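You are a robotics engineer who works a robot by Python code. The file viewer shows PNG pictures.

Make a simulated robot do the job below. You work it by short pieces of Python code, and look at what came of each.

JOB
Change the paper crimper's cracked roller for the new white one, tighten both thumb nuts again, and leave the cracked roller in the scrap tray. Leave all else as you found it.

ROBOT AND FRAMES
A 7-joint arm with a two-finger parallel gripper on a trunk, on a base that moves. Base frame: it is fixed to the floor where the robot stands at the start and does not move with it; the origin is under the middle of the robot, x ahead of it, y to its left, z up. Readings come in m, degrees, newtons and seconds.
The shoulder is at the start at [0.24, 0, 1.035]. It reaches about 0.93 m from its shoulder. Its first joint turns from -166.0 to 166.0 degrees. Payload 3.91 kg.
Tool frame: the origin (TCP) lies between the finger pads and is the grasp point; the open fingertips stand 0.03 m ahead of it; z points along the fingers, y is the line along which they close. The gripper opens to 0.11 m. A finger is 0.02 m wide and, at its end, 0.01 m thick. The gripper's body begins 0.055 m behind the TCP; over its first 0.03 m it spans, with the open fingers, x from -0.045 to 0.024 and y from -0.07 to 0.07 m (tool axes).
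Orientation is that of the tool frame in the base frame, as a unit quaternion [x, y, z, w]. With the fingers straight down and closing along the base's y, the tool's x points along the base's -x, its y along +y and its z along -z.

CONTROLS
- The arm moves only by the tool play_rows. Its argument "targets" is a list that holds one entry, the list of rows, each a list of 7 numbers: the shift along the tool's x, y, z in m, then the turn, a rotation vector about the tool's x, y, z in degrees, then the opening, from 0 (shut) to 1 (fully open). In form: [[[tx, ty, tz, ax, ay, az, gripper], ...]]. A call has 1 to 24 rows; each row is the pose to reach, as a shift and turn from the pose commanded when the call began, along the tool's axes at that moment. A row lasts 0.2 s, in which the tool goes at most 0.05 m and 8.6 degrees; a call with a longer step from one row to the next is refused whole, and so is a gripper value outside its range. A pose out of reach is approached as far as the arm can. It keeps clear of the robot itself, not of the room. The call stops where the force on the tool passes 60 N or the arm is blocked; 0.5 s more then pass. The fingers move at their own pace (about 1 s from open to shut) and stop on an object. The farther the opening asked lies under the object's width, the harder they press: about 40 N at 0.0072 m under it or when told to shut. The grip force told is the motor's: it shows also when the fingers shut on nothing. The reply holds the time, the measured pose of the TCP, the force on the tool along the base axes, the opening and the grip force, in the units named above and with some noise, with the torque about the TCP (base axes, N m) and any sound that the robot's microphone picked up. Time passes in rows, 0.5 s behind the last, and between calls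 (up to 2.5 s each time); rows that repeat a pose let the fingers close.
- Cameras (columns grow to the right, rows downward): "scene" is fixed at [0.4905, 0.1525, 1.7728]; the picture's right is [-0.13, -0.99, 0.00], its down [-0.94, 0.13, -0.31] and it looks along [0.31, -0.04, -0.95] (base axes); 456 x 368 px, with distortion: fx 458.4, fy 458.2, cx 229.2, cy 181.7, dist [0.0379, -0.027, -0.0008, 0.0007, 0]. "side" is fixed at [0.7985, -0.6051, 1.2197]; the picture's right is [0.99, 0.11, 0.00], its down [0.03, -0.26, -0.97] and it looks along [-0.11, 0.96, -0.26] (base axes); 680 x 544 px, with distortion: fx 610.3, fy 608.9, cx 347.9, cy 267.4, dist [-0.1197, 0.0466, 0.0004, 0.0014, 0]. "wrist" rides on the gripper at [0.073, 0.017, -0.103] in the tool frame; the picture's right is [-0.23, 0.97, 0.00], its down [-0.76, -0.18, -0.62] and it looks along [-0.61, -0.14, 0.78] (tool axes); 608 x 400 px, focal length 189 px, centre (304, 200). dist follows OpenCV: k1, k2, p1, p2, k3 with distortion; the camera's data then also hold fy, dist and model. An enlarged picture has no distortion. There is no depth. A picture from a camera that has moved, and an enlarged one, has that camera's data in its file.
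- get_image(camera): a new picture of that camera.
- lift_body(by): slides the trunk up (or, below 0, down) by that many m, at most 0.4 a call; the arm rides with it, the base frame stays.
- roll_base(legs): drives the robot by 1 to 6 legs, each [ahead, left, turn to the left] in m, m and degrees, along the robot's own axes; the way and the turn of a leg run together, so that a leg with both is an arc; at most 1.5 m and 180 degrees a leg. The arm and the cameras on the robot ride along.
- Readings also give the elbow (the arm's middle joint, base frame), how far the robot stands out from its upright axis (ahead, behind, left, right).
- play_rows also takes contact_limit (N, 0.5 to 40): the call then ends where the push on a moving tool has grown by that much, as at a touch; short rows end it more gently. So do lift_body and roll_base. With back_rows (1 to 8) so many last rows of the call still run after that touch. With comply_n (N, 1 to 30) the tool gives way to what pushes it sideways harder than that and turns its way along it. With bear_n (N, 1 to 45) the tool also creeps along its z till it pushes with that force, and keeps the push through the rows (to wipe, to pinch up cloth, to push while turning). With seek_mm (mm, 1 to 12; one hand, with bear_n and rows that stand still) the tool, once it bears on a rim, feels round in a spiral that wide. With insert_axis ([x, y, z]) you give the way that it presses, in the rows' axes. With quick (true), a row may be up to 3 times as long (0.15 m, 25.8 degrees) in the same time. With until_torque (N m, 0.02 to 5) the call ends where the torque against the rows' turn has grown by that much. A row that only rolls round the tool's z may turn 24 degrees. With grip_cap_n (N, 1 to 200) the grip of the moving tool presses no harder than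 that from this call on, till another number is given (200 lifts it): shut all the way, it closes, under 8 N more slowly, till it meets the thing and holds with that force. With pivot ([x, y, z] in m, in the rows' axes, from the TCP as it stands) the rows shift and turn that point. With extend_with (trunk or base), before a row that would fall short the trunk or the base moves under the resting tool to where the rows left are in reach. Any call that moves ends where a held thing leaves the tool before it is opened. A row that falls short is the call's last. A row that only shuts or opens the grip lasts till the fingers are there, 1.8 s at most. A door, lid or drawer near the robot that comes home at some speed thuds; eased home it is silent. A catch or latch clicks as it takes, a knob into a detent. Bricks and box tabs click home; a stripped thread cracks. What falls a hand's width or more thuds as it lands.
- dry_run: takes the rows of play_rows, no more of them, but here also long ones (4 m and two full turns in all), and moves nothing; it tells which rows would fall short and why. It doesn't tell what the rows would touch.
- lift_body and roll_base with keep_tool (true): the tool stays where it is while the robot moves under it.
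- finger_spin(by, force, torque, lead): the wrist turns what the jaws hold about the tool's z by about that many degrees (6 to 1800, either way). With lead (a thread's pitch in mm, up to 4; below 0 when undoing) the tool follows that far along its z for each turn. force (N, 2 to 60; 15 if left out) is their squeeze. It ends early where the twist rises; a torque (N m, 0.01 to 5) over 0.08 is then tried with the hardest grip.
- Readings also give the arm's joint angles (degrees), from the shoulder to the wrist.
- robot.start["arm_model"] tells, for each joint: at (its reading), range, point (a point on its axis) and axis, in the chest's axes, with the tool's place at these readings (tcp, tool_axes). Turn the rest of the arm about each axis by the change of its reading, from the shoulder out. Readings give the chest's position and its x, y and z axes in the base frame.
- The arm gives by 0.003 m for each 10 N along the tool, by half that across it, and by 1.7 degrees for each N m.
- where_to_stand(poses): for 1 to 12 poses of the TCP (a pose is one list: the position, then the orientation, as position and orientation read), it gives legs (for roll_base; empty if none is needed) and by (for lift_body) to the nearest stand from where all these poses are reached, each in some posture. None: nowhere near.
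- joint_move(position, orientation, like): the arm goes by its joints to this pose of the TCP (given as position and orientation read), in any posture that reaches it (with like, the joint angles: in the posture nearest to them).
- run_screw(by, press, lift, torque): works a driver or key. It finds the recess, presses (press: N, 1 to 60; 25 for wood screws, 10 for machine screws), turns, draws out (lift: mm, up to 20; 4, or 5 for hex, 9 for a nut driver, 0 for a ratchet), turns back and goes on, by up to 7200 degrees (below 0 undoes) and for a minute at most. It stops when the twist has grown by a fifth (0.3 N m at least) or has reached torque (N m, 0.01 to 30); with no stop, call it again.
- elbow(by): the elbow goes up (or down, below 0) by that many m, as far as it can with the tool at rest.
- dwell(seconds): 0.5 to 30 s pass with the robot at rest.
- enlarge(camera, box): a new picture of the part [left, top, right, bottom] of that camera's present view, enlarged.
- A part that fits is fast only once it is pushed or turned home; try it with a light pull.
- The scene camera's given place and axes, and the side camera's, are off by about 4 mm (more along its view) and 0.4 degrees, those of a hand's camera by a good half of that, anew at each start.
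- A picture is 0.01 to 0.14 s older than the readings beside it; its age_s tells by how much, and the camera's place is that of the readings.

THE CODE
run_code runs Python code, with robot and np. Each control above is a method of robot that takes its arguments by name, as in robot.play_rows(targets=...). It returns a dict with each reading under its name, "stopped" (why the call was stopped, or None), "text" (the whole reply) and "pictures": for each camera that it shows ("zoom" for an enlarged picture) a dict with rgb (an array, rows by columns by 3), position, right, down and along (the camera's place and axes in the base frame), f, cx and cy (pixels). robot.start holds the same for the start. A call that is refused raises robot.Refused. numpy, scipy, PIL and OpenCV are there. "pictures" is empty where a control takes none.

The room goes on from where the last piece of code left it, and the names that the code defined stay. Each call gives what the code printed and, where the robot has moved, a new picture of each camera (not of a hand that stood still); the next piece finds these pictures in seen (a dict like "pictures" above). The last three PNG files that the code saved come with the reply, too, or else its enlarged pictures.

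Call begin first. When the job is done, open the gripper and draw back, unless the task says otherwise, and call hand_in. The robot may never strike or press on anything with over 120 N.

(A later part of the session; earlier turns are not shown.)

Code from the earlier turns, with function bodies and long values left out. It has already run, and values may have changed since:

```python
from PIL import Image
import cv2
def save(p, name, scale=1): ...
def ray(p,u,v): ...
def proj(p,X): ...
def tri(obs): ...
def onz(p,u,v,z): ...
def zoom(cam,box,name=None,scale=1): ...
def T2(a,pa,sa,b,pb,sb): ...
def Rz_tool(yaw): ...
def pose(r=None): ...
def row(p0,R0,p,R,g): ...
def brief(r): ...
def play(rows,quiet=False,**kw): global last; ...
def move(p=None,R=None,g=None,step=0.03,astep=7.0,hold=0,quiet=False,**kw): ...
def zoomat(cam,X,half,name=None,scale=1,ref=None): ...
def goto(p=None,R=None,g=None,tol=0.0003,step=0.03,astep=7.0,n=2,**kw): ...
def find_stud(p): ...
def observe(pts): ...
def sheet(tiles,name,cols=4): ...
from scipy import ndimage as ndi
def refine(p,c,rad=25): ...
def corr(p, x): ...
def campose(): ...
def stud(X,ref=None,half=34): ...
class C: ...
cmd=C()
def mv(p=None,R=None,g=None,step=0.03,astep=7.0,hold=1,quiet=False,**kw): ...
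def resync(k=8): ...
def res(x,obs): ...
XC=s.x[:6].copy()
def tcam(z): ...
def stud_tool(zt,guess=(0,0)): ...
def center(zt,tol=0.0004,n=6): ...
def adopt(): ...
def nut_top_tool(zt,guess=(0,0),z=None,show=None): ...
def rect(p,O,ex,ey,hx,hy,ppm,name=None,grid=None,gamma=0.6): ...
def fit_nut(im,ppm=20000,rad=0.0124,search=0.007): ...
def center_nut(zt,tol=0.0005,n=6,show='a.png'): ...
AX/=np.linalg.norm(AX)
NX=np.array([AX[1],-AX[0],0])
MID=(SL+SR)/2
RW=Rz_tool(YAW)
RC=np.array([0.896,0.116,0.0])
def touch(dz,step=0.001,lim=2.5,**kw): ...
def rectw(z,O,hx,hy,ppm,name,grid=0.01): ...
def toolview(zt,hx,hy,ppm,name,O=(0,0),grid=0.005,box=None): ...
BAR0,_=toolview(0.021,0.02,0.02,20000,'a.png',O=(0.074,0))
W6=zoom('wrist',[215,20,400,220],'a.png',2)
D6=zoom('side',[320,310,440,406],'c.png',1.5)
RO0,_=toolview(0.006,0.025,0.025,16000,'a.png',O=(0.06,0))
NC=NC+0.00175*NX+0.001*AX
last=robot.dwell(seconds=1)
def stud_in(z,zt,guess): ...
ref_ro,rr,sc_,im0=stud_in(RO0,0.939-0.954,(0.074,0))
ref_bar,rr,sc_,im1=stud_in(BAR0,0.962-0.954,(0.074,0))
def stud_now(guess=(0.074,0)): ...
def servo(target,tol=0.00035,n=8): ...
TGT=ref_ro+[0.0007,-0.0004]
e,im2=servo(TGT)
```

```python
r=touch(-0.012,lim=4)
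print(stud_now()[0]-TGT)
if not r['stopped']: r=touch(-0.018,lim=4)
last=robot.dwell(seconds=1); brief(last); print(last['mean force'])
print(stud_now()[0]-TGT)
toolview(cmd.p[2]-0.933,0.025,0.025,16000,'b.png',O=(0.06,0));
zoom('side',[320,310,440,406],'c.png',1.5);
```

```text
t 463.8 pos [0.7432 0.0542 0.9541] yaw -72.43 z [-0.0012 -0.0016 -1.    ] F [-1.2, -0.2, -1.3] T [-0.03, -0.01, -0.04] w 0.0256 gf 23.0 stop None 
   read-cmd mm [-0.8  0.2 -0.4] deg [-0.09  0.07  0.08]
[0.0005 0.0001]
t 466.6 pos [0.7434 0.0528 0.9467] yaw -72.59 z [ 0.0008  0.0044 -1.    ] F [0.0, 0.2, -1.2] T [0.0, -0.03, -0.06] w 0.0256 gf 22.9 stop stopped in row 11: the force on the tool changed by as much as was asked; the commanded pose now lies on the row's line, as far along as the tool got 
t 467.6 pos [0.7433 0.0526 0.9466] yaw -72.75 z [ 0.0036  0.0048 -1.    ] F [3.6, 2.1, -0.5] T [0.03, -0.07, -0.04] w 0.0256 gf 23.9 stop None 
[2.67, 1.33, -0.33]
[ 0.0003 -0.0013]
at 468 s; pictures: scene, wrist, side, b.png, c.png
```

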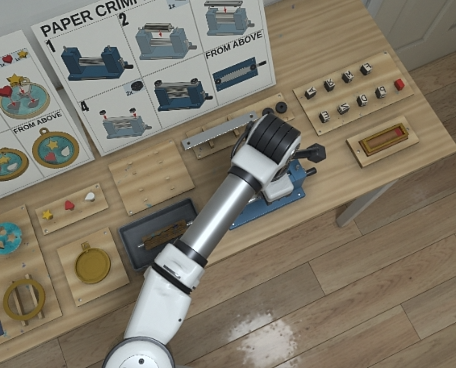

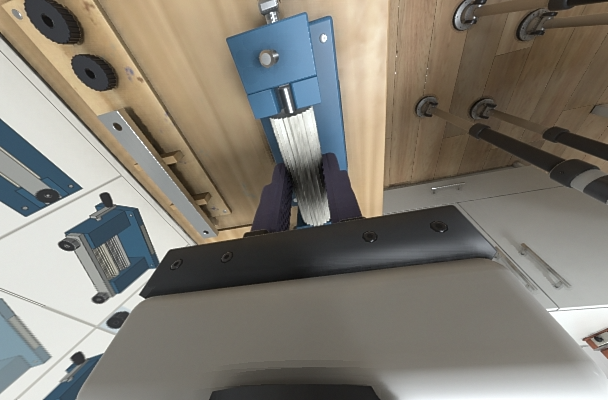

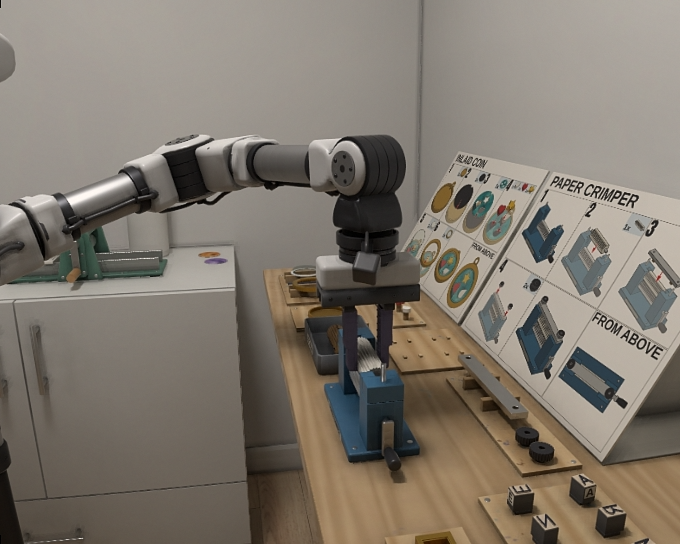

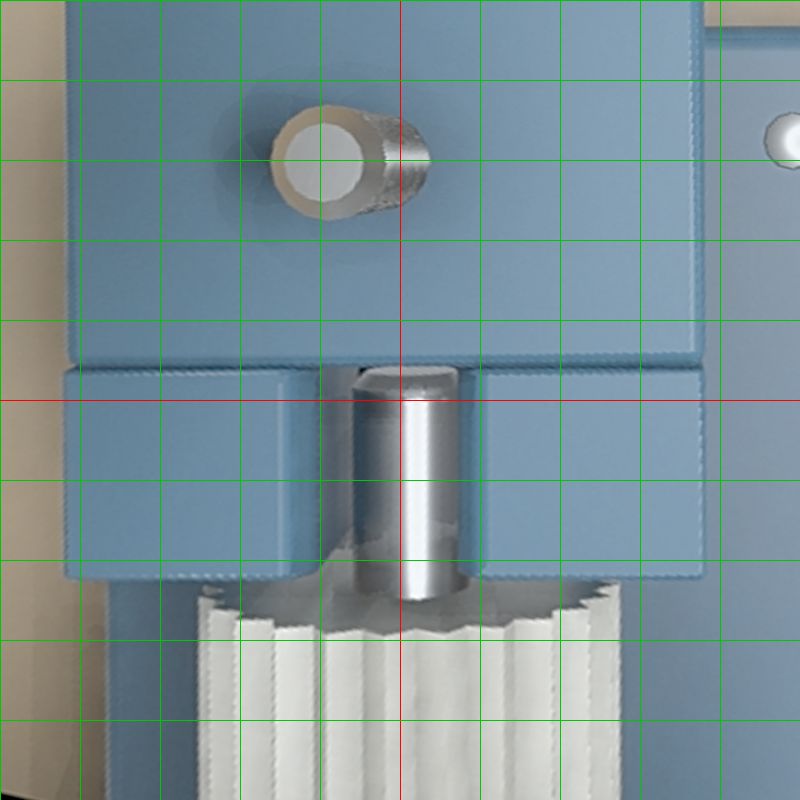

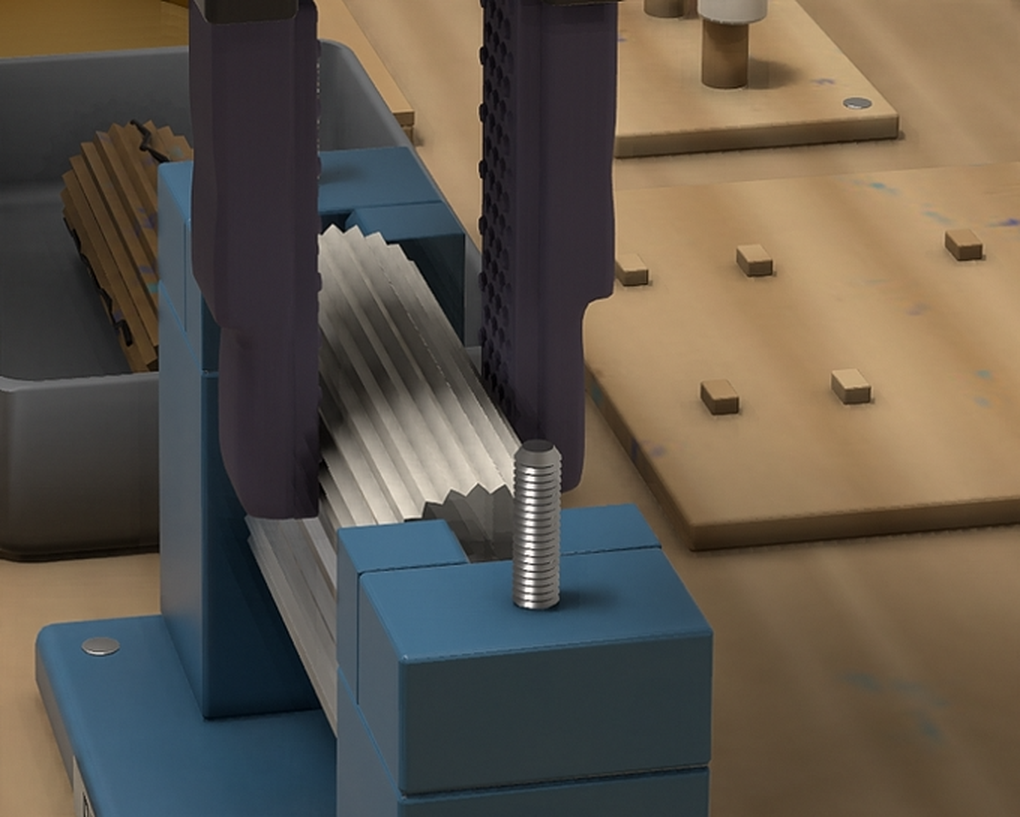

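```python
mv(cmd.p+cmd.R@np.array([0.0002,-0.001,0]),hold=2)
print(stud_now()[0]-TGT)
r=touch(-0.009,lim=6)
last=robot.dwell(seconds=1); brief(last); print(last['mean force'])
print(stud_now()[0]-TGT)
toolview(cmd.p[2]-0.933,0.025,0.025,16000,'b.png',O=(0.06,0));
zoom('side',[320,310,440,406],'c.png',1.5);
```

```text
t 468.2 pos [0.7434 0.0526 0.9463] yaw -72.75 z [ 0.0012  0.0016 -1.    ] F [0.0, -0.8, -2.3] T [0.03, -0.02, -0.02] w 0.0256 gf 23.4 stop None 
   read-cmd mm [-1.6 -1.5 -0.4] deg [ 0.09 -0.07 -0.24]
[ 0.0002 -0.0012]
t 470.4 pos [0.7428 0.0531 0.941 ] yaw -72.75 z [ 0. -0. -1.] F [-3.8, 0.1, -0.2] T [-0.07, 0.07, -0.05] w 0.0256 gf 23.6 stop stopped in row 8: the force on the tool changed by as much as was asked; the commanded pose now lies on the row's line, as far along as the tool got 
t 471.4 pos [0.7429 0.0531 0.941 ] yaw -72.59 z [-0.0016  0.0012 -1.    ] F [-4.2, -1.6, -0.8] T [-0.03, 0.07, 0.05] w 0.0256 gf 23.5 stop None 
[-3.42, -1.41, -0.16]
[0.0004 0.0001]
at 471 s; pictures: scene, wrist, side, b.png, c.png
```

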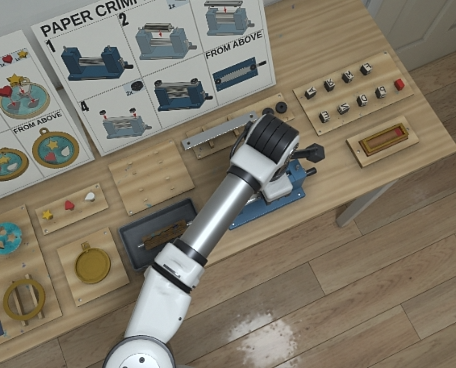

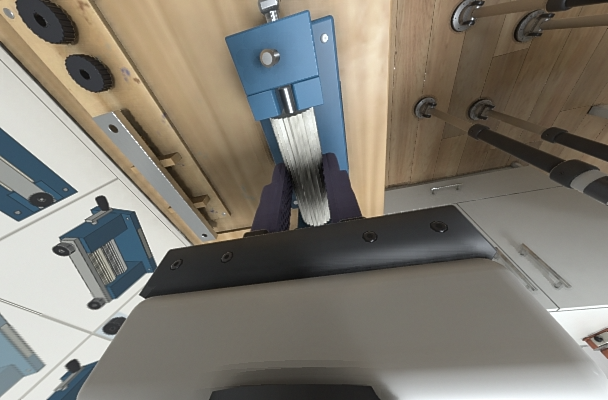

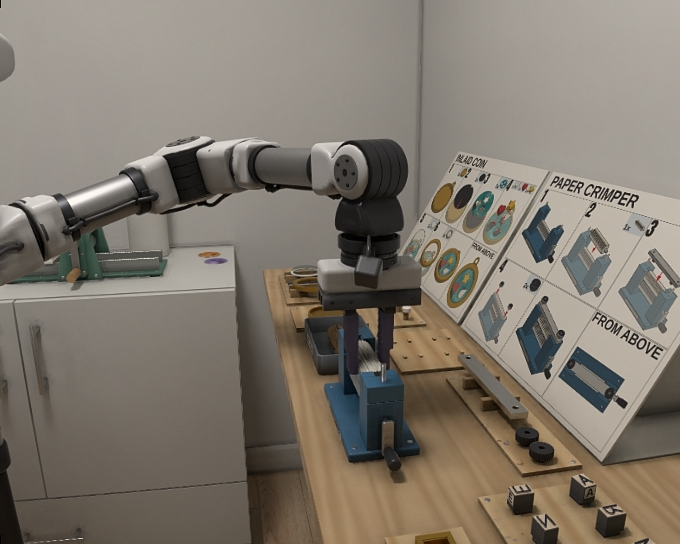

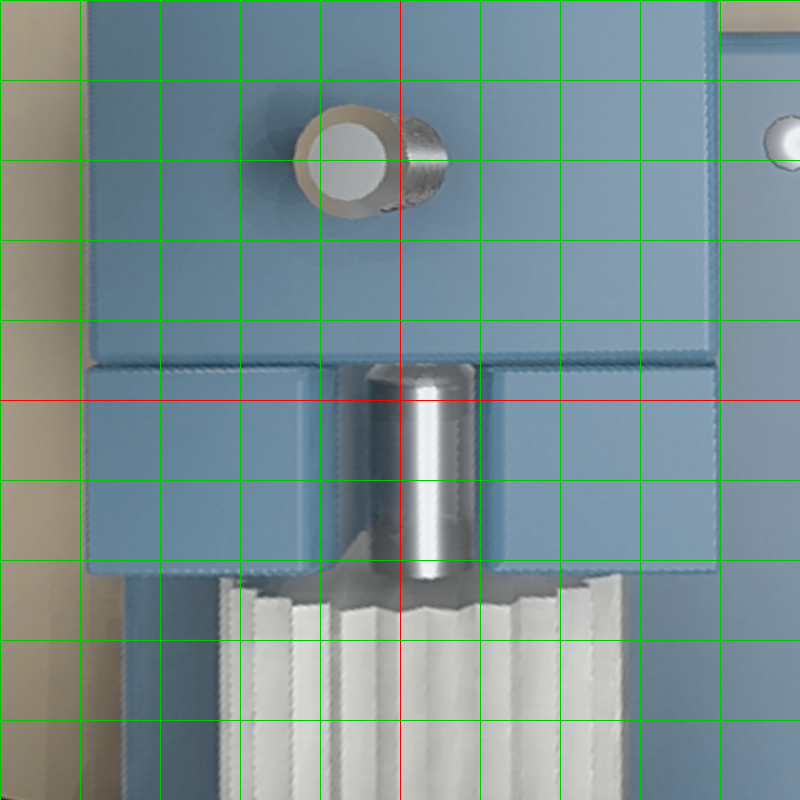

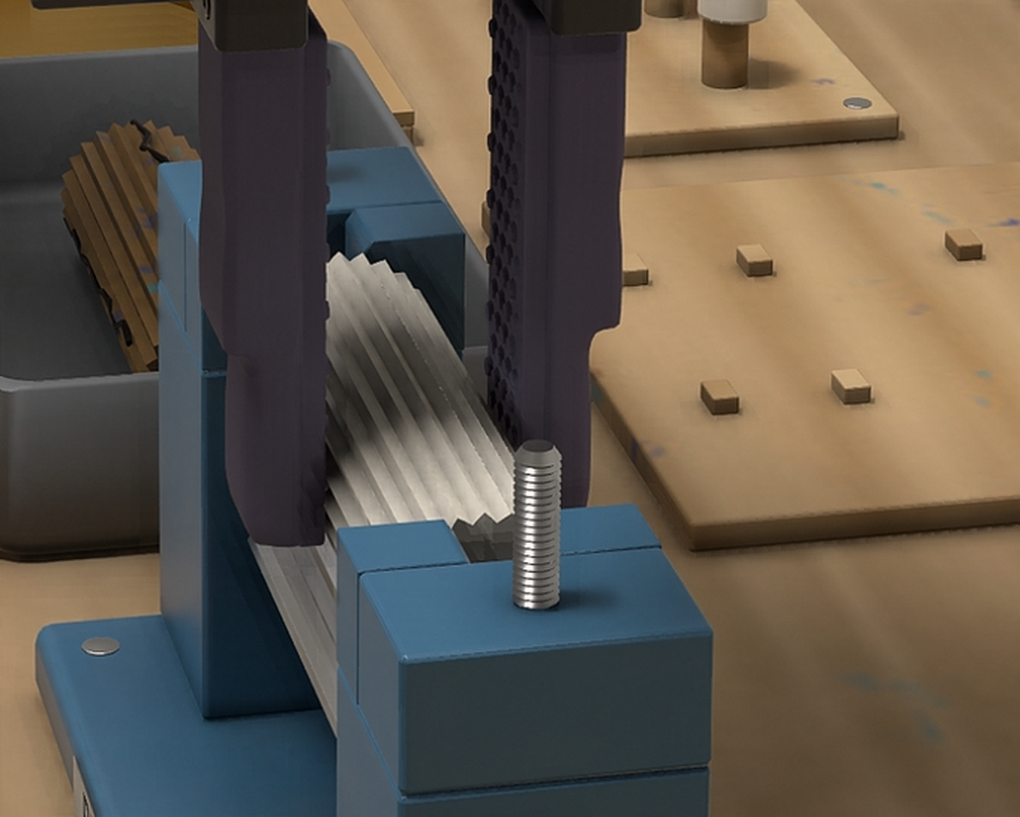

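```python
mv(g=0.42,hold=5)
mv([MID[0],MID[1],1.0],RW,step=0.008)
last=robot.dwell(seconds=1)
W9=zoom('wrist',[215,20,400,220])
a=rect(corr(W9,XC),[MID[0],MID[1],0.933],-NX,AX,0.035,0.095,5000); b=rect(corr(W6,XC),[MID[0],MID[1],0.933],-NX,AX,0.035,0.095,5000)
Image.fromarray(np.hstack([a,b])).save('a.png')
D9=zoom('side',[320,310,440,406],'c.png',1.5)
Image.fromarray(np.hstack([D9['rgb'][120:460,130:400],D6['rgb'][120:460,130:400]]).astype(np.uint8)).resize((1080,680),Image.LANCZOS).save('b.png')
```

```text
t 473.6 pos [0.7428 0.0531 0.941 ] yaw -72.59 z [ 0. -0. -1.] F [0.0, 0.1, -0.3] T [0.04, -0.01, -0.04] w 0.0461 gf 0.1 stop None 
   read-cmd mm [-2.2 -1.   0. ] deg [-0.   -0.   -0.08]
t 475.6 pos [0.7427 0.0544 1.0004] yaw -72.59 z [ 0. -0. -1.] F [0.4, -0.2, -0.4] T [0.01, 0.0, 0.01] w 0.0461 gf 0.1 stop None 
   read-cmd mm [-0.9  0.5  0.4] deg [-0.    0.   -0.08]
at 477 s; pictures: scene, wrist, side, a.png, c.png, b.png
```

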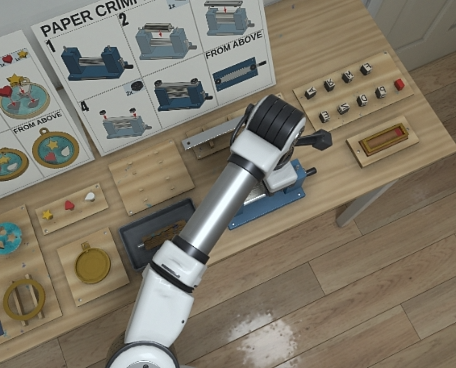

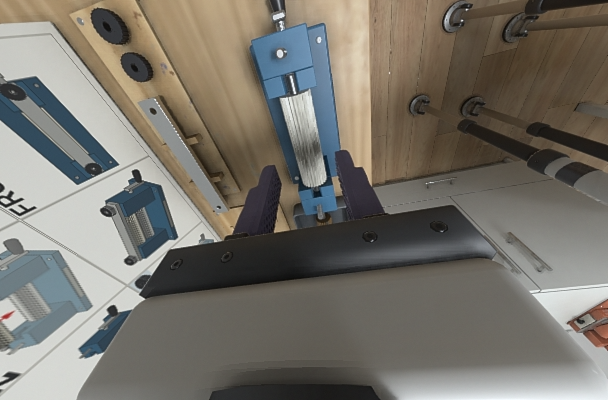

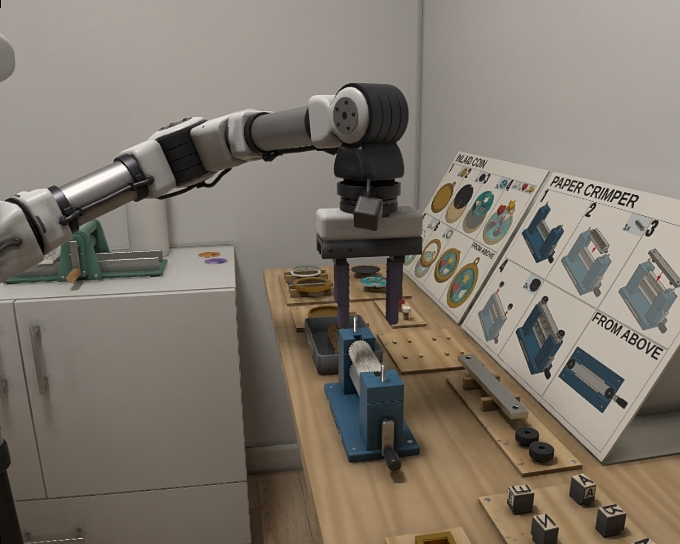

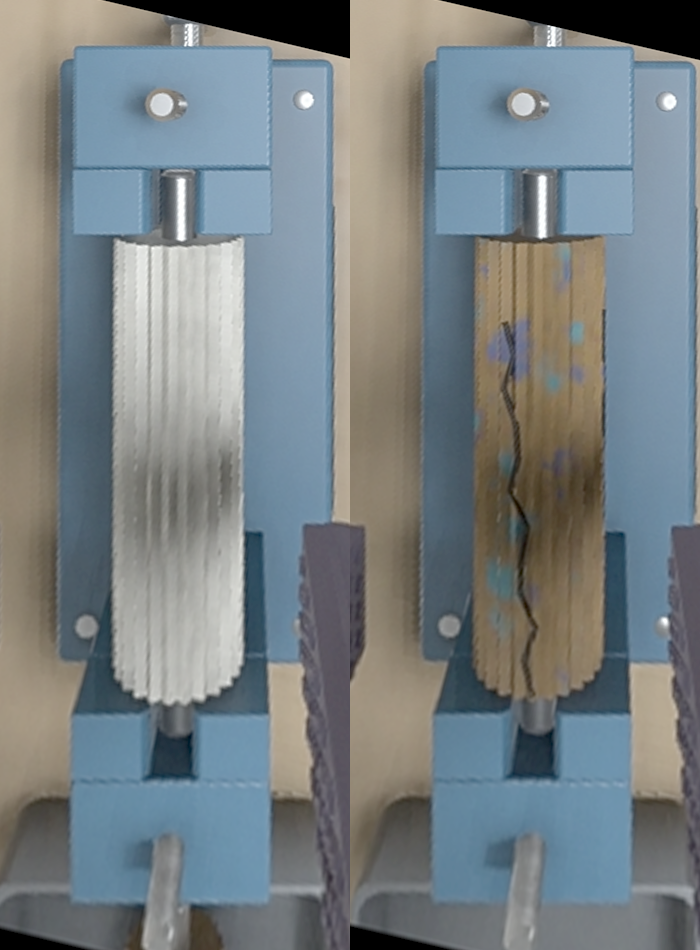

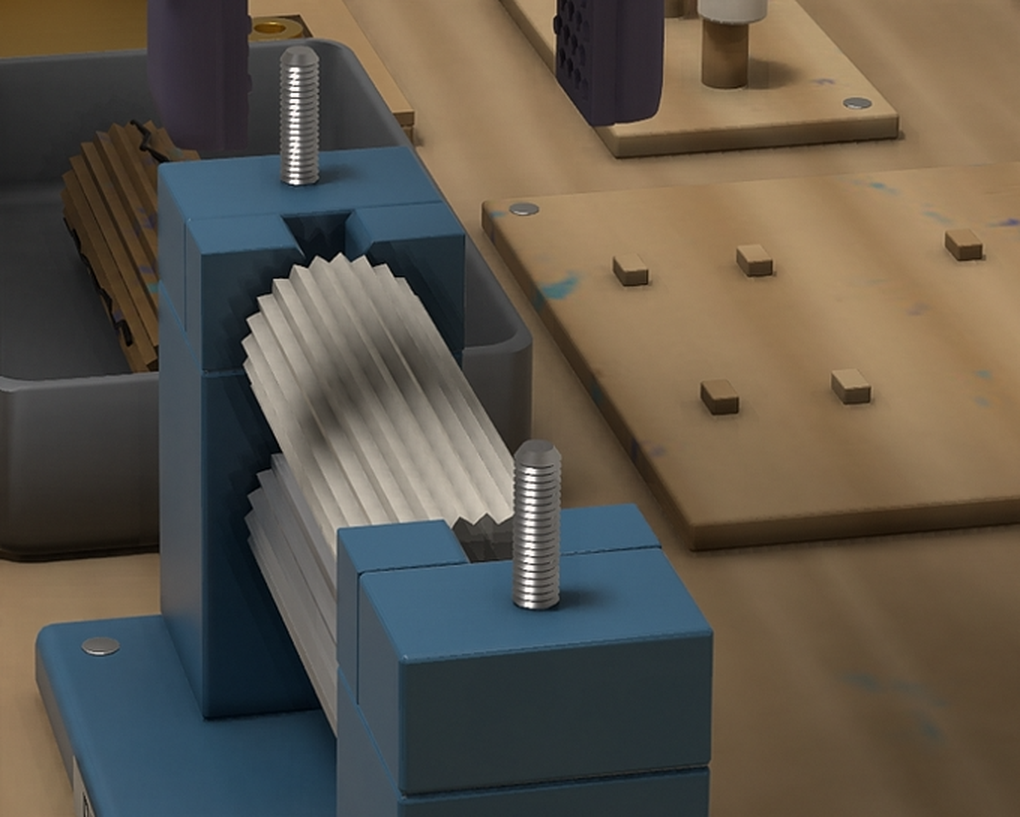

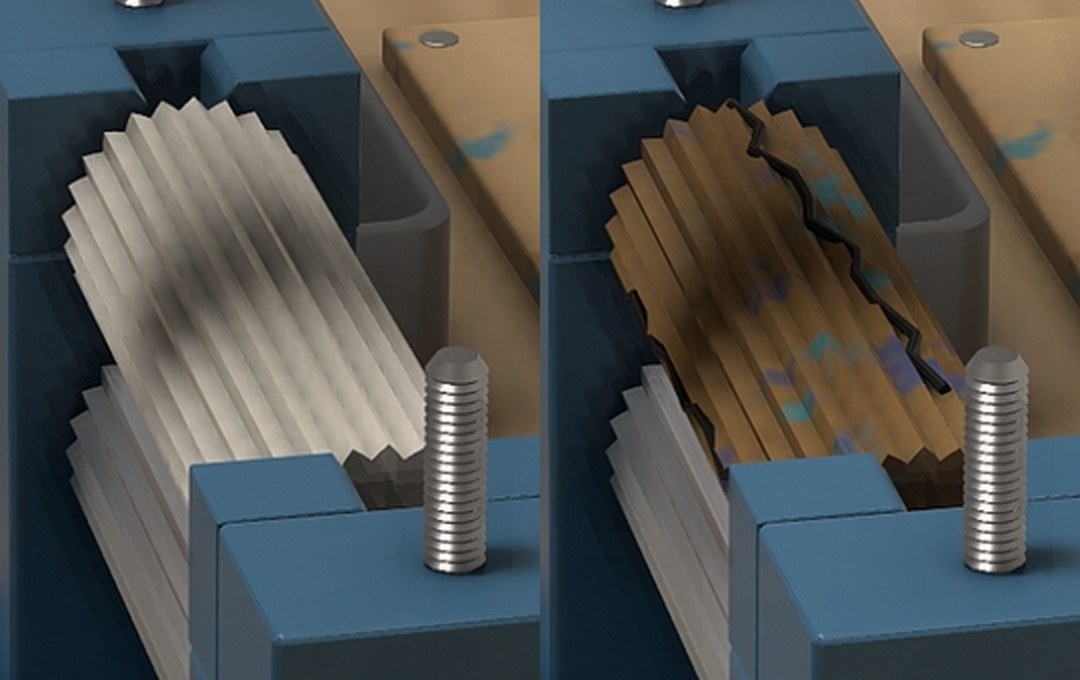

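```python
mv([MID[0],MID[1],1.015],RW,step=0.01,g=0.33)
mv([RC[0],RC[1],1.015],RW,step=0.02)
mv([RC[0],RC[1],0.925],RW,step=0.012)
resync(4)
toolview(0.925-0.8746,0.03,0.055,8000,'c.png',O=(0.04,0));
r=mv([RC[0],RC[1],0.8956],RW,step=0.003,hold=2,contact_limit=4)
toolview(0.021,0.03,0.055,8000,'a.png',O=(0.04,0));
zoom('side',[430,340,590,468],'b.png',1.5);
```

```text
t 477.6 pos [0.7423 0.0548 1.0152] yaw -72.59 z [ 0.0012  0.0016 -1.    ] F [0.7, 0.3, 0.3] T [0.01, 0.02, 0.02] w 0.0364 gf 0.0 stop None 
   read-cmd mm [-1.3  0.9  0.2] deg [ 0.09 -0.07 -0.08]
t 480.0 pos [0.8966 0.1182 1.0154] yaw -72.75 z [ 0. -0. -1.] F [-0.7, 0.3, -0.3] T [-0.01, -0.05, 0.06] w 0.0364 gf 0.1 stop None 
   read-cmd mm [0.6 2.2 0.4] deg [-0.    0.   -0.24]
t 481.9 pos [0.8937 0.1175 0.9254] yaw -72.59 z [ 0.0012  0.0016 -1.    ] F [0.3, 0.0, 0.2] T [-0.01, -0.03, 0.01] w 0.0364 gf 0.1 stop None 
   read-cmd mm [-2.3  1.5  0.4] deg [ 0.09 -0.07 -0.08]
resync [-0.99  1.3   0.35] [ 0.05 -0.03 -0.12]
t 484.5 pos [0.8957 0.1142 0.8956] yaw -72.27 z [ 0.0016 -0.0012 -1.    ] F [0.2, -0.4, -0.1] T [0.0, 0.01, 0.06] w 0.0364 gf 0.0 stop None 
   read-cmd mm [-0.3 -1.8  0. ] deg [-0.07 -0.09  0.24]
at 485 s; pictures: scene, wrist, side, c.png, a.png, b.png
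```

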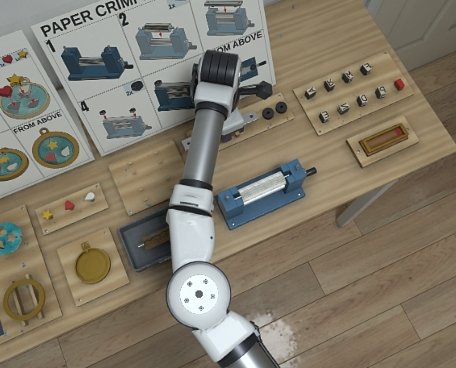

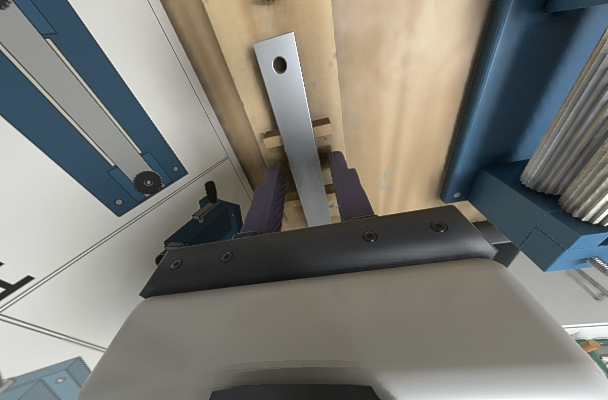

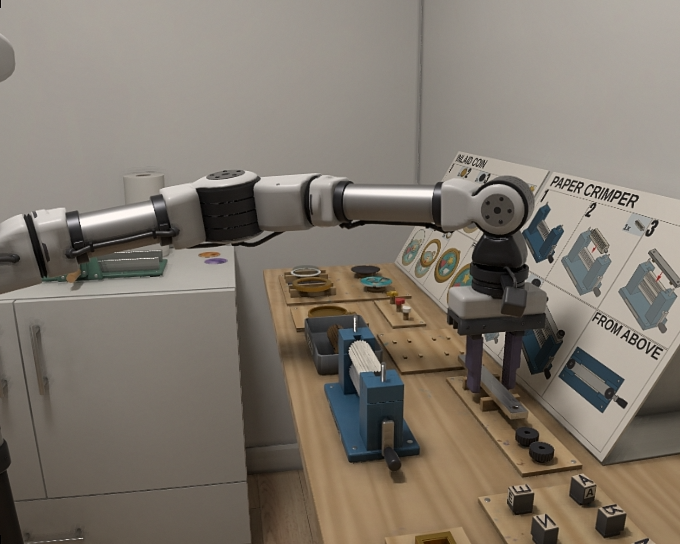

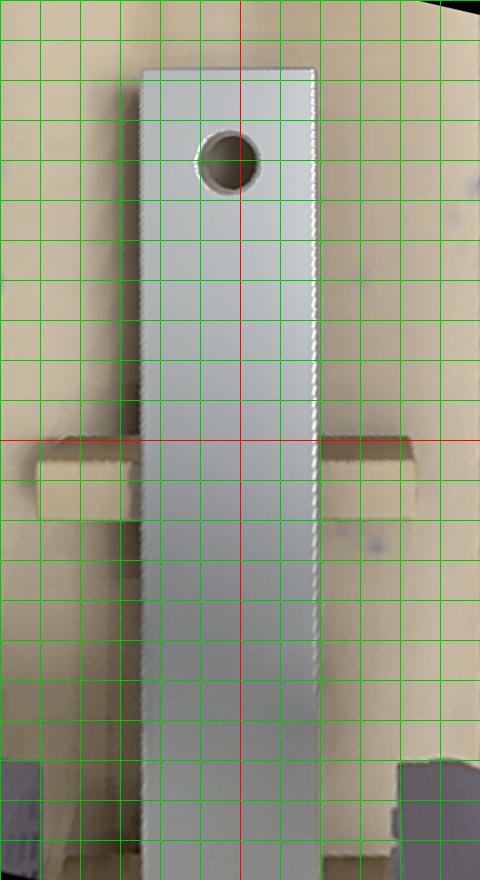

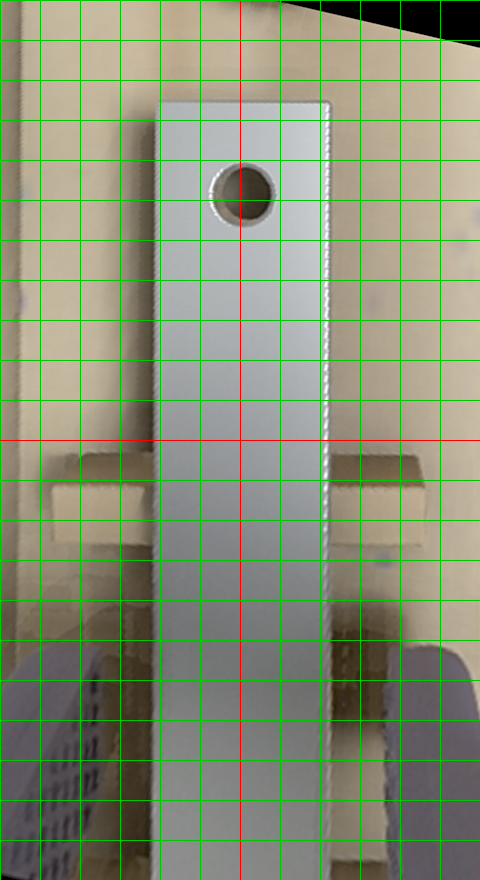

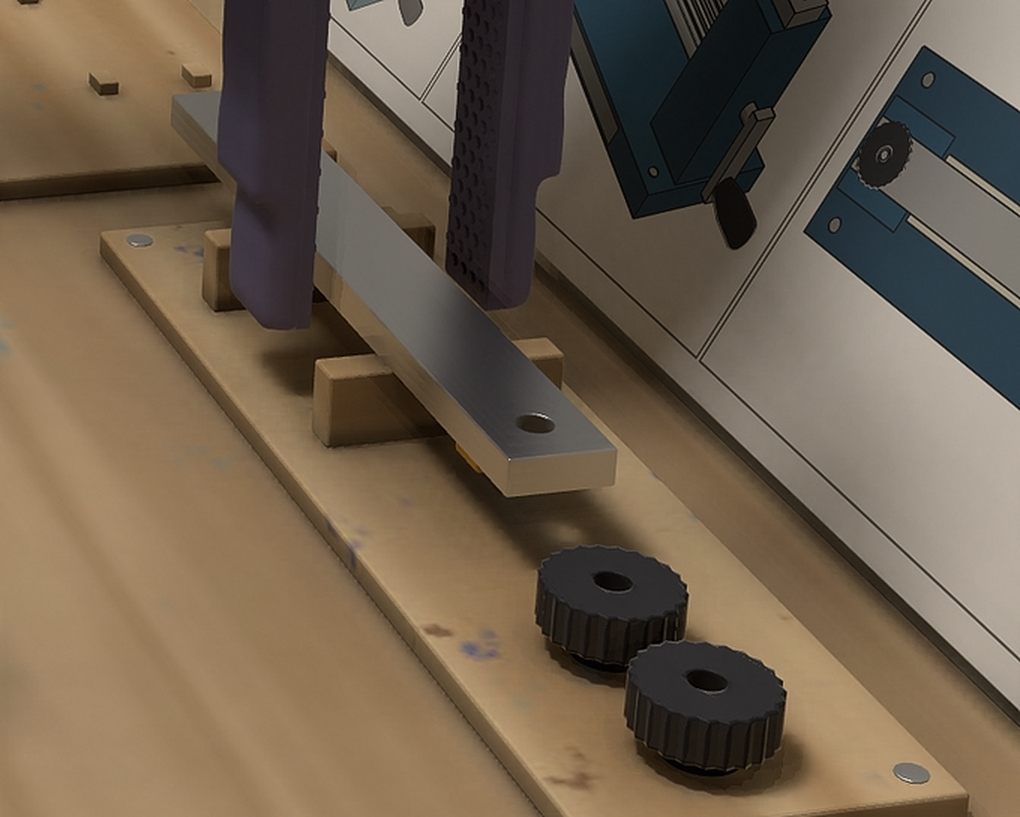

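```python
mv(cmd.p+cmd.R@np.array([-0.0028,0.0002,0]),hold=2)
mv(g=0.0,hold=6,grip_cap_n=35)
last=robot.dwell(seconds=1); brief(last)
r=mv(cmd.p+[0,0,0.02],step=0.003,contact_limit=10)
mv([cmd.p[0],cmd.p[1],1.012],step=0.012)
mv([MID[0],MID[1],1.012],RW,step=0.015)
mv([MID[0],MID[1],0.996],RW,step=0.005)
resync(4)
BAR2,_=toolview(0.021,0.02,0.02,20000,'b.png',O=(0.074,0));
toolview(0.021,0.04,0.055,8000,'a.png',O=(0.04,0));
D5b=zoom('side',[310,275,460,395],'c.png',1.5)
```

```text
t 485.2 pos [0.8948 0.1174 0.8974] yaw -72.27 z [ 0.0016 -0.0012 -1.    ] F [-0.6, 0.0, 1.0] T [-0.01, 0.01, -0.04] w 0.0364 gf 0.0 stop None 
   read-cmd mm [-0.2 -1.2  1.8] deg [-0.07 -0.09  0.24]
t 487.6 pos [0.8949 0.1174 0.8974] yaw -72.34 z [ 0.0016 -0.0012 -1.    ] F [-0.1, -0.1, 0.0] T [0.0, 0.02, -0.02] w 0.0214 gf 31.2 stop None 
   read-cmd mm [-0.1 -1.2  1.8] deg [-0.07 -0.09  0.17]
t 488.6 pos [0.8949 0.1174 0.8974] yaw -72.34 z [ 0.0016 -0.0012 -1.    ] F [0.1, 0.2, -0.6] T [0.04, -0.03, -0.02] w 0.0214 gf 31.4 stop None 
t 490.4 pos [0.8948 0.1184 0.9161] yaw -72.34 z [ 0.0016 -0.0012 -1.    ] F [-0.3, 0.0, -2.8] T [-0.01, 0.04, -0.02] w 0.0214 gf 30.8 stop None 
   read-cmd mm [-0.2 -0.2  0.5] deg [-0.07 -0.09  0.17]
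t 492.8 pos [0.8961 0.1176 1.0117] yaw -72.34 z [ 0.0016 -0.0012 -1.    ] F [0.0, 0.0, -2.4] T [0.0, 0.03, -0.02] w 0.0214 gf 31.9 stop None 
   read-cmd mm [ 1.1 -1.  -0.3] deg [-0.07 -0.09  0.17]
t 495.5 pos [0.7437 0.0523 1.0111] yaw -72.27 z [-0.0012 -0.0016 -1.    ] F [-0.3, -0.5, -2.9] T [0.0, 0.02, -0.01] w 0.0214 gf 31.2 stop None 
   read-cmd mm [ 0.1 -1.6 -0.9] deg [-0.09  0.07  0.24]
t 496.6 pos [0.7443 0.0528 0.9943] yaw -72.27 z [-0.0012 -0.0016 -1.    ] F [-0.6, 0.1, -2.1] T [-0.01, -0.01, 0.0] w 0.0214 gf 31.3 stop None 
   read-cmd mm [ 0.7 -1.1 -1.7] deg [-0.09  0.07  0.24]
resync [ 0.42 -0.96 -0.6 ] [-0.08 -0.01  0.21]
at 497 s; pictures: scene, wrist, side, b.png, a.png, c.png
```

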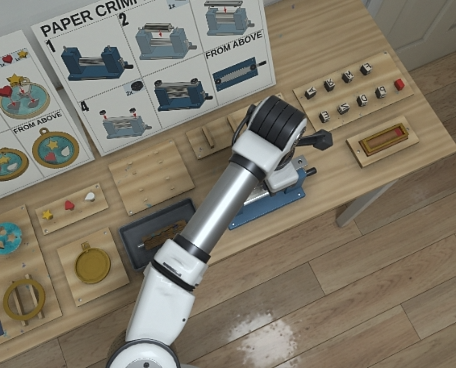

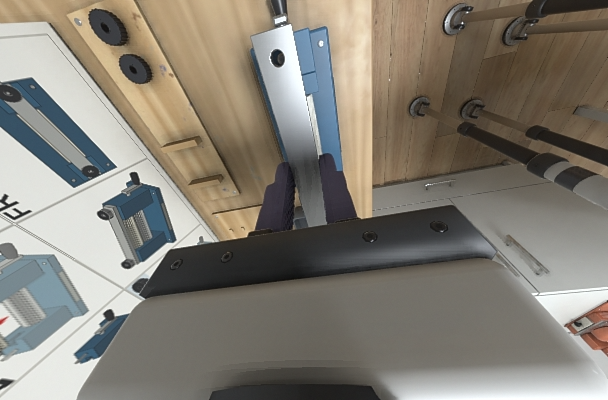

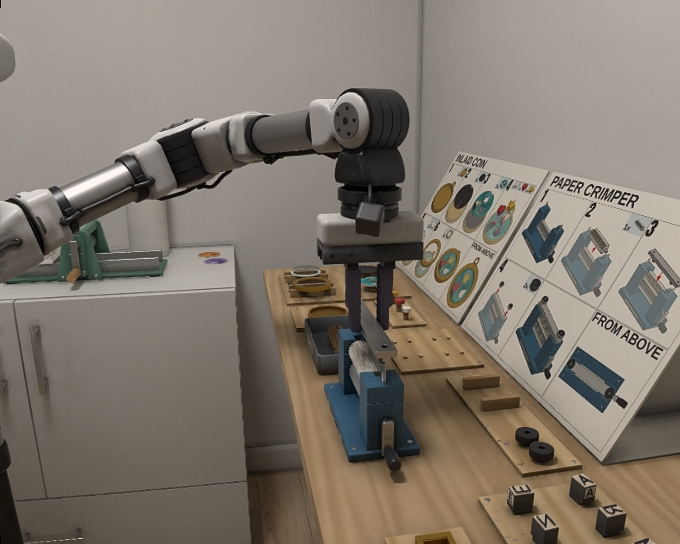

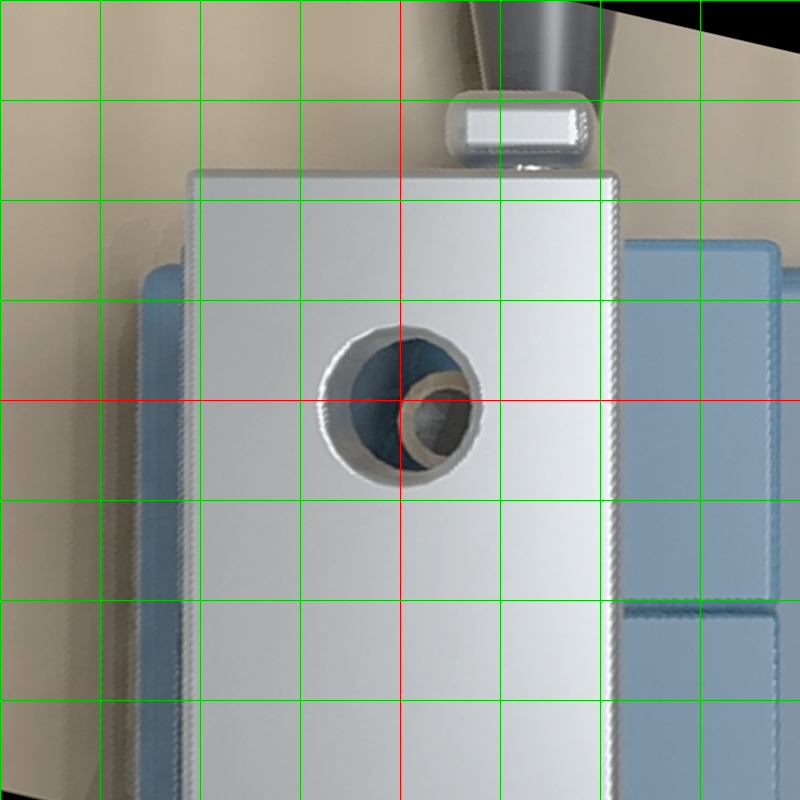

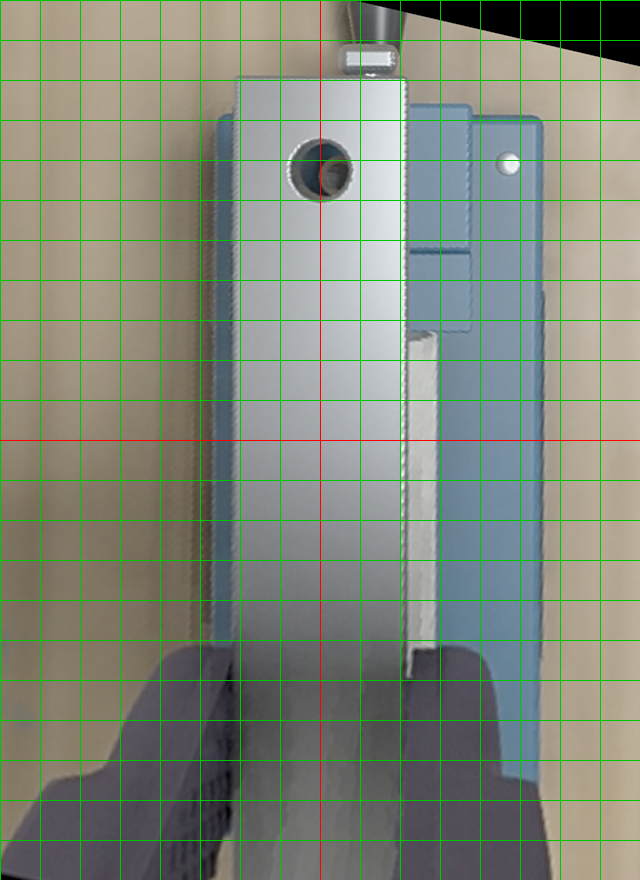

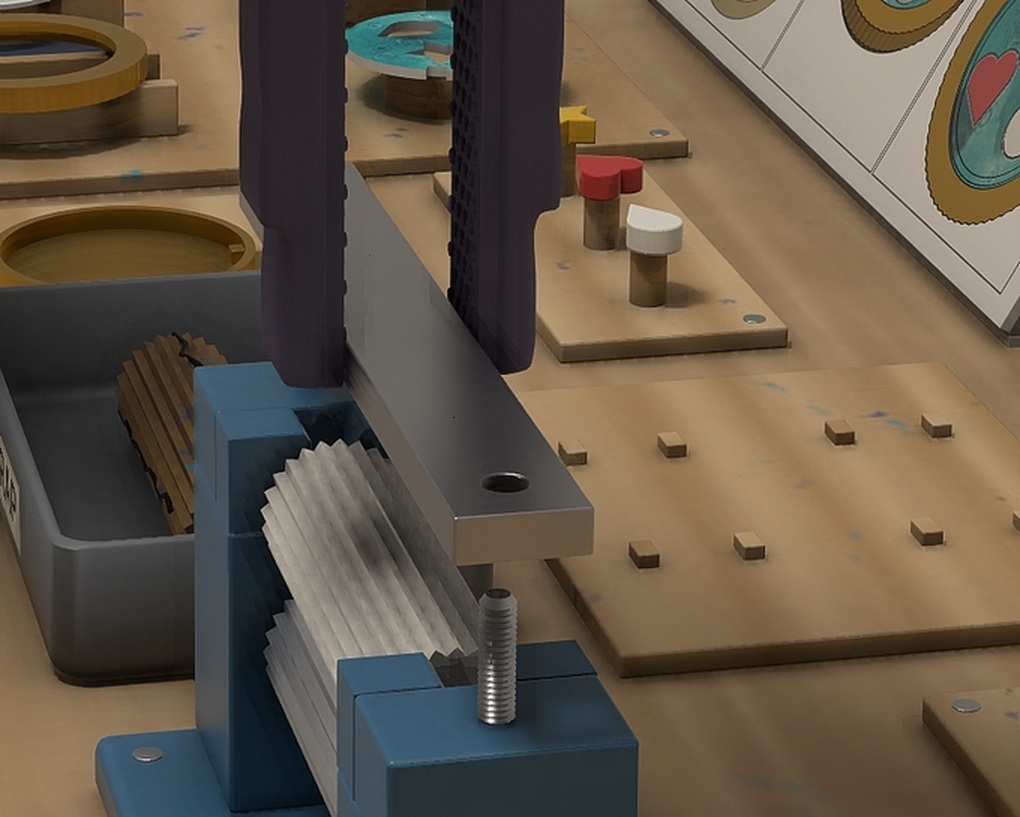

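```python
def post_edges(z,zt,name=None):
    ppm=20000; im=rect(tcam(z),[0.068,0.016,zt],[0,1,0],[-1,0,0],0.010,0.024,ppm,gamma=1.0).astype(float)
    g=im.mean(2)
    px=ndi.gaussian_filter1d(g[:,170:240].mean(1),2); i0=int((0.024+0.068-0.065)*ppm); i1=int((0.024+0.068-0.056)*ppm)
    i=i0+px[i0:i1].argmin(); xs=0.068+0.024-i/ppm
    red=(im[...,0]/im[...,2]); py=ndi.gaussian_filter1d(red[i+60:i+200].mean(0),2); d=np.gradient(py); j=220+d[220:360].argmax(); ye=0.016-0.010+j/ppm
    o=im.astype(np.uint8); cv2.line(o,(0,int(i)),(400,int(i)),(255,0,0),1); cv2.line(o,(int(j),0),(int(j),960),(255,0,0),1)
    return np.array([xs,ye]),o
refp,o0=post_edges(BAR0,0.029); print('ref',refp*1000)
def post_now():
    zt=cmd.p[2]-0.933; z,_=toolview(zt,0.022,0.026,1000,None,O=(0.068,0.004)); return post_edges(z,zt)+(z,)
mv(np.r_[cmd.p[:2],0.988]+cmd.R@np.array([-0.0009,0.0003,0]),RW,step=0.003,contact_limit=4)
TP=refp+[0.00025,0.0001]
for i in range(5):
    X,o1,z=post_now(); e=X-TP; print((e*1000).round(2))
    if np.linalg.norm(e)<0.0005 or i==4: break
    mv(cmd.p+cmd.R@np.array([e[0],e[1],0])*0.7,quiet=True)
Image.fromarray(np.hstack([o0,o1])).save('a.png')
toolview(cmd.p[2]-0.954,0.012,0.012,25000,'b.png',O=(0.074,0));
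zoom('side',[310,275,460,395],'c.png',1.5);
```

```text
code48:7: RuntimeWarning: invalid value encountered in divide
  red=(im[...,0]/im[...,2]); py=ndi.gaussian_filter1d(red[i+60:i+200].mean(0),2); d=np.gradient(py); j=220+d[220:360].argmax(); ye=0.016-0.010+j/ppm
ref [60.6  20.05]
t 497.7 pos [0.7438 0.0533 0.9878] yaw -72.75 z [-0.0004  0.0028 -1.    ] F [-0.2, 0.2, -2.2] T [0.02, -0.02, 0.01] w 0.0214 gf 31.3 stop None 
   read-cmd mm [ 0.3 -0.4 -0.2] deg [ 0.16  0.02 -0.24]
[ 0.45 -0.85]
[0.1  0.05]
at 498 s; pictures: scene, wrist, side, a.png, b.png, c.png
```

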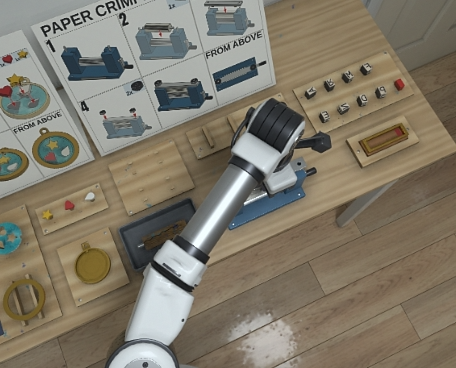

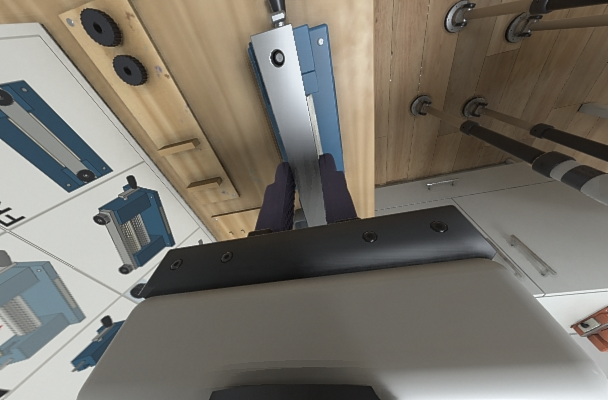

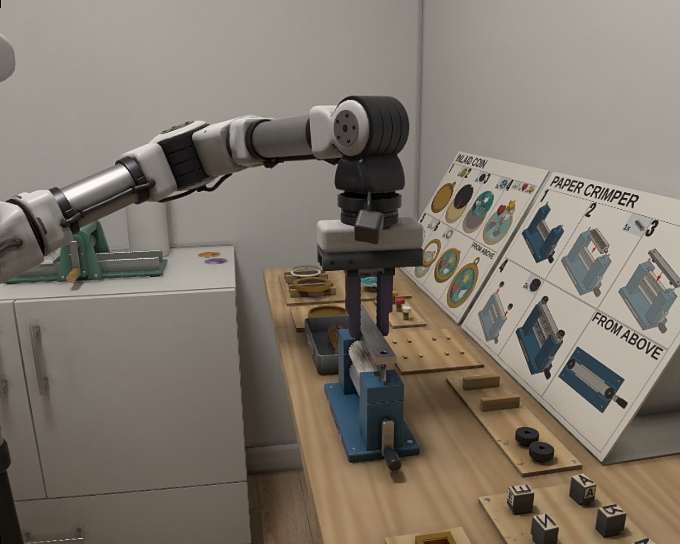

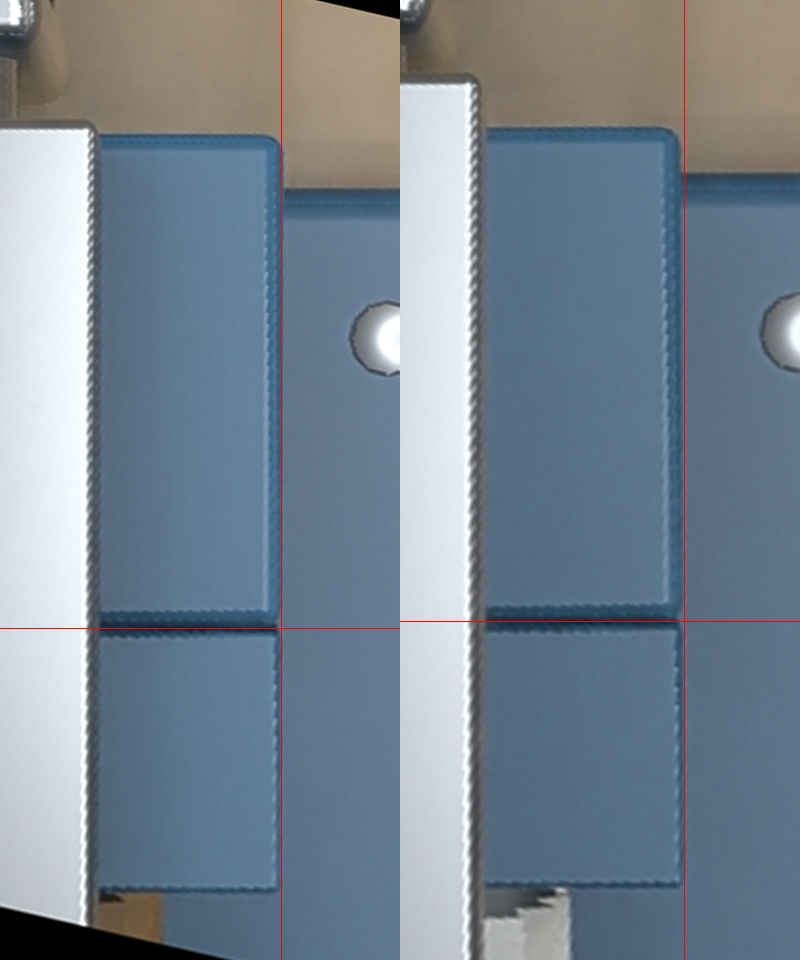

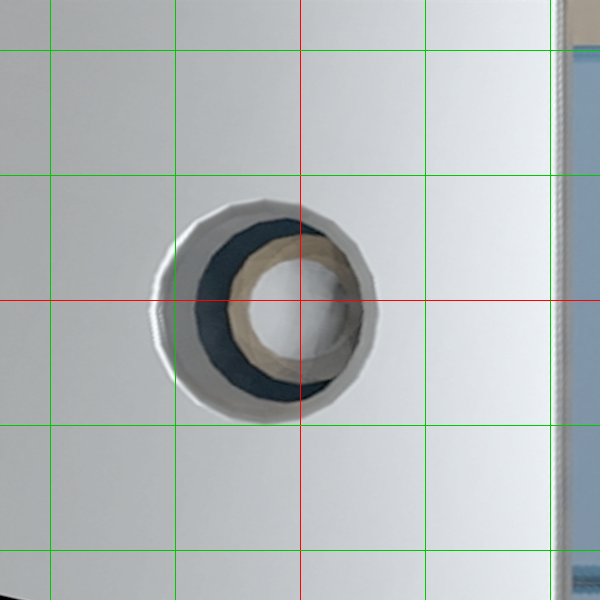

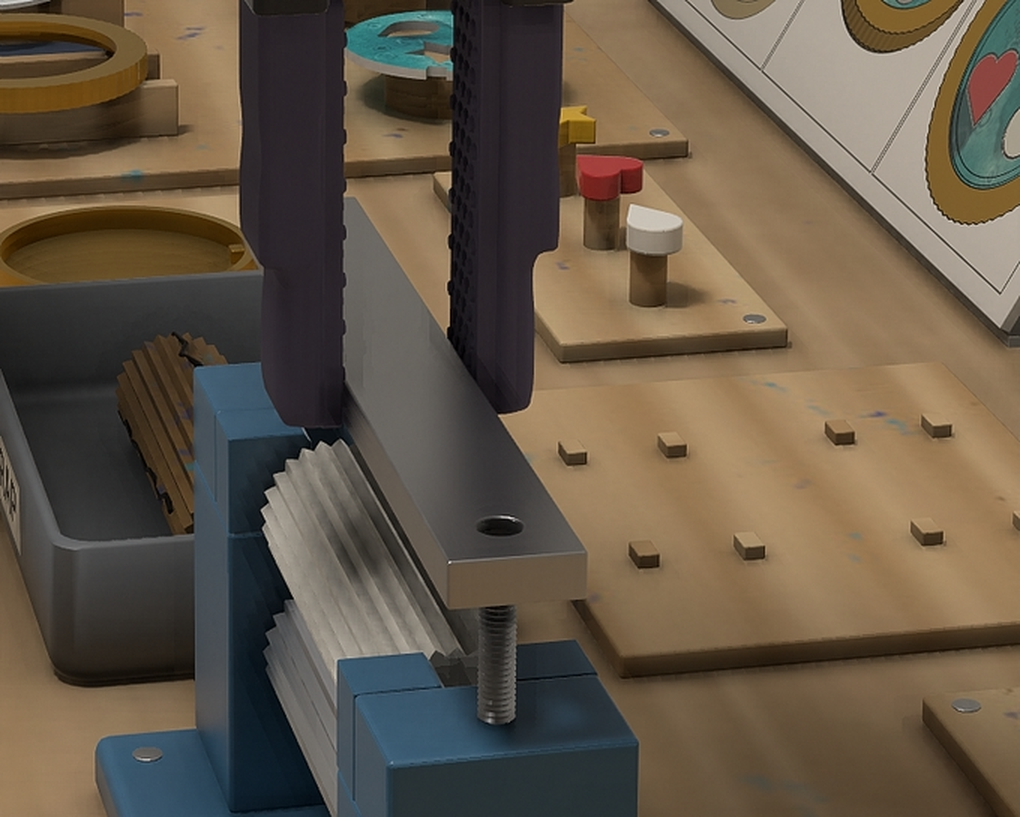

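```python
def edge_slope(z,zt,y0,y1,x0,x1,chan=lambda im: im.mean(2)):
    ppm=10000; im=rect(tcam(z),[(x0+x1)/2,(y0+y1)/2,zt],[0,1,0],[-1,0,0],(y1-y0)/2,(x1-x0)/2,ppm,gamma=1.0).astype(float)
    g=ndi.gaussian_filter(chan(im),(4,1.5)); d=np.abs(np.gradient(g,axis=1)); d[:,:3]=0; d[:,-3:]=0
    j=d.argmax(1); ii=np.arange(len(j)); a,b,c=d[ii,j-1],d[ii,j],d[ii,j+1]; js=j+0.5*(a-c)/(a-2*b+c-1e-9)
    X=x1-ii/ppm; Y=y0+js/ppm; m=np.ones(len(X),bool)
    for k in range(4):
        p=np.polyfit(X[m],Y[m],1); r_=Y-np.polyval(p,X); m=np.abs(r_)<max(2*r_[m].std(),0.00005)
    return np.degrees(p[0]),np.polyval(p,0.04)*1000,m.mean()
def yaws():
    z=zoom('wrist',[235,10,365,190]); zb=cmd.p[2]-0.8565
    br=lambda im: im[...,0]-im[...,2]
    print('bar L',np.round(edge_slope(z,0.0225,-0.013,-0.009,0.02,0.062),2),'bar R',np.round(edge_slope(z,0.0225,0.009,0.013,0.063,0.083,br),2),
      'base R',np.round(edge_slope(z,zb,0.031,0.040,-0.02,0.08,br),2),'base L',np.round(edge_slope(z,zb,-0.040,-0.033,-0.02,0.08,br),2))
    rect(tcam(z),[0.03,0,zb],[0,1,0],[-1,0,0],0.05,0.07,6000,'a.png',0.01)
yaws()
```

```text
bar L [  0.11 -11.26   0.73] bar R [ 0.09 11.06  1.  ] base R [-0.   39.56  1.  ] base L [ -0.07 -39.18   0.88]
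at 498 s; pictures: a.png
```

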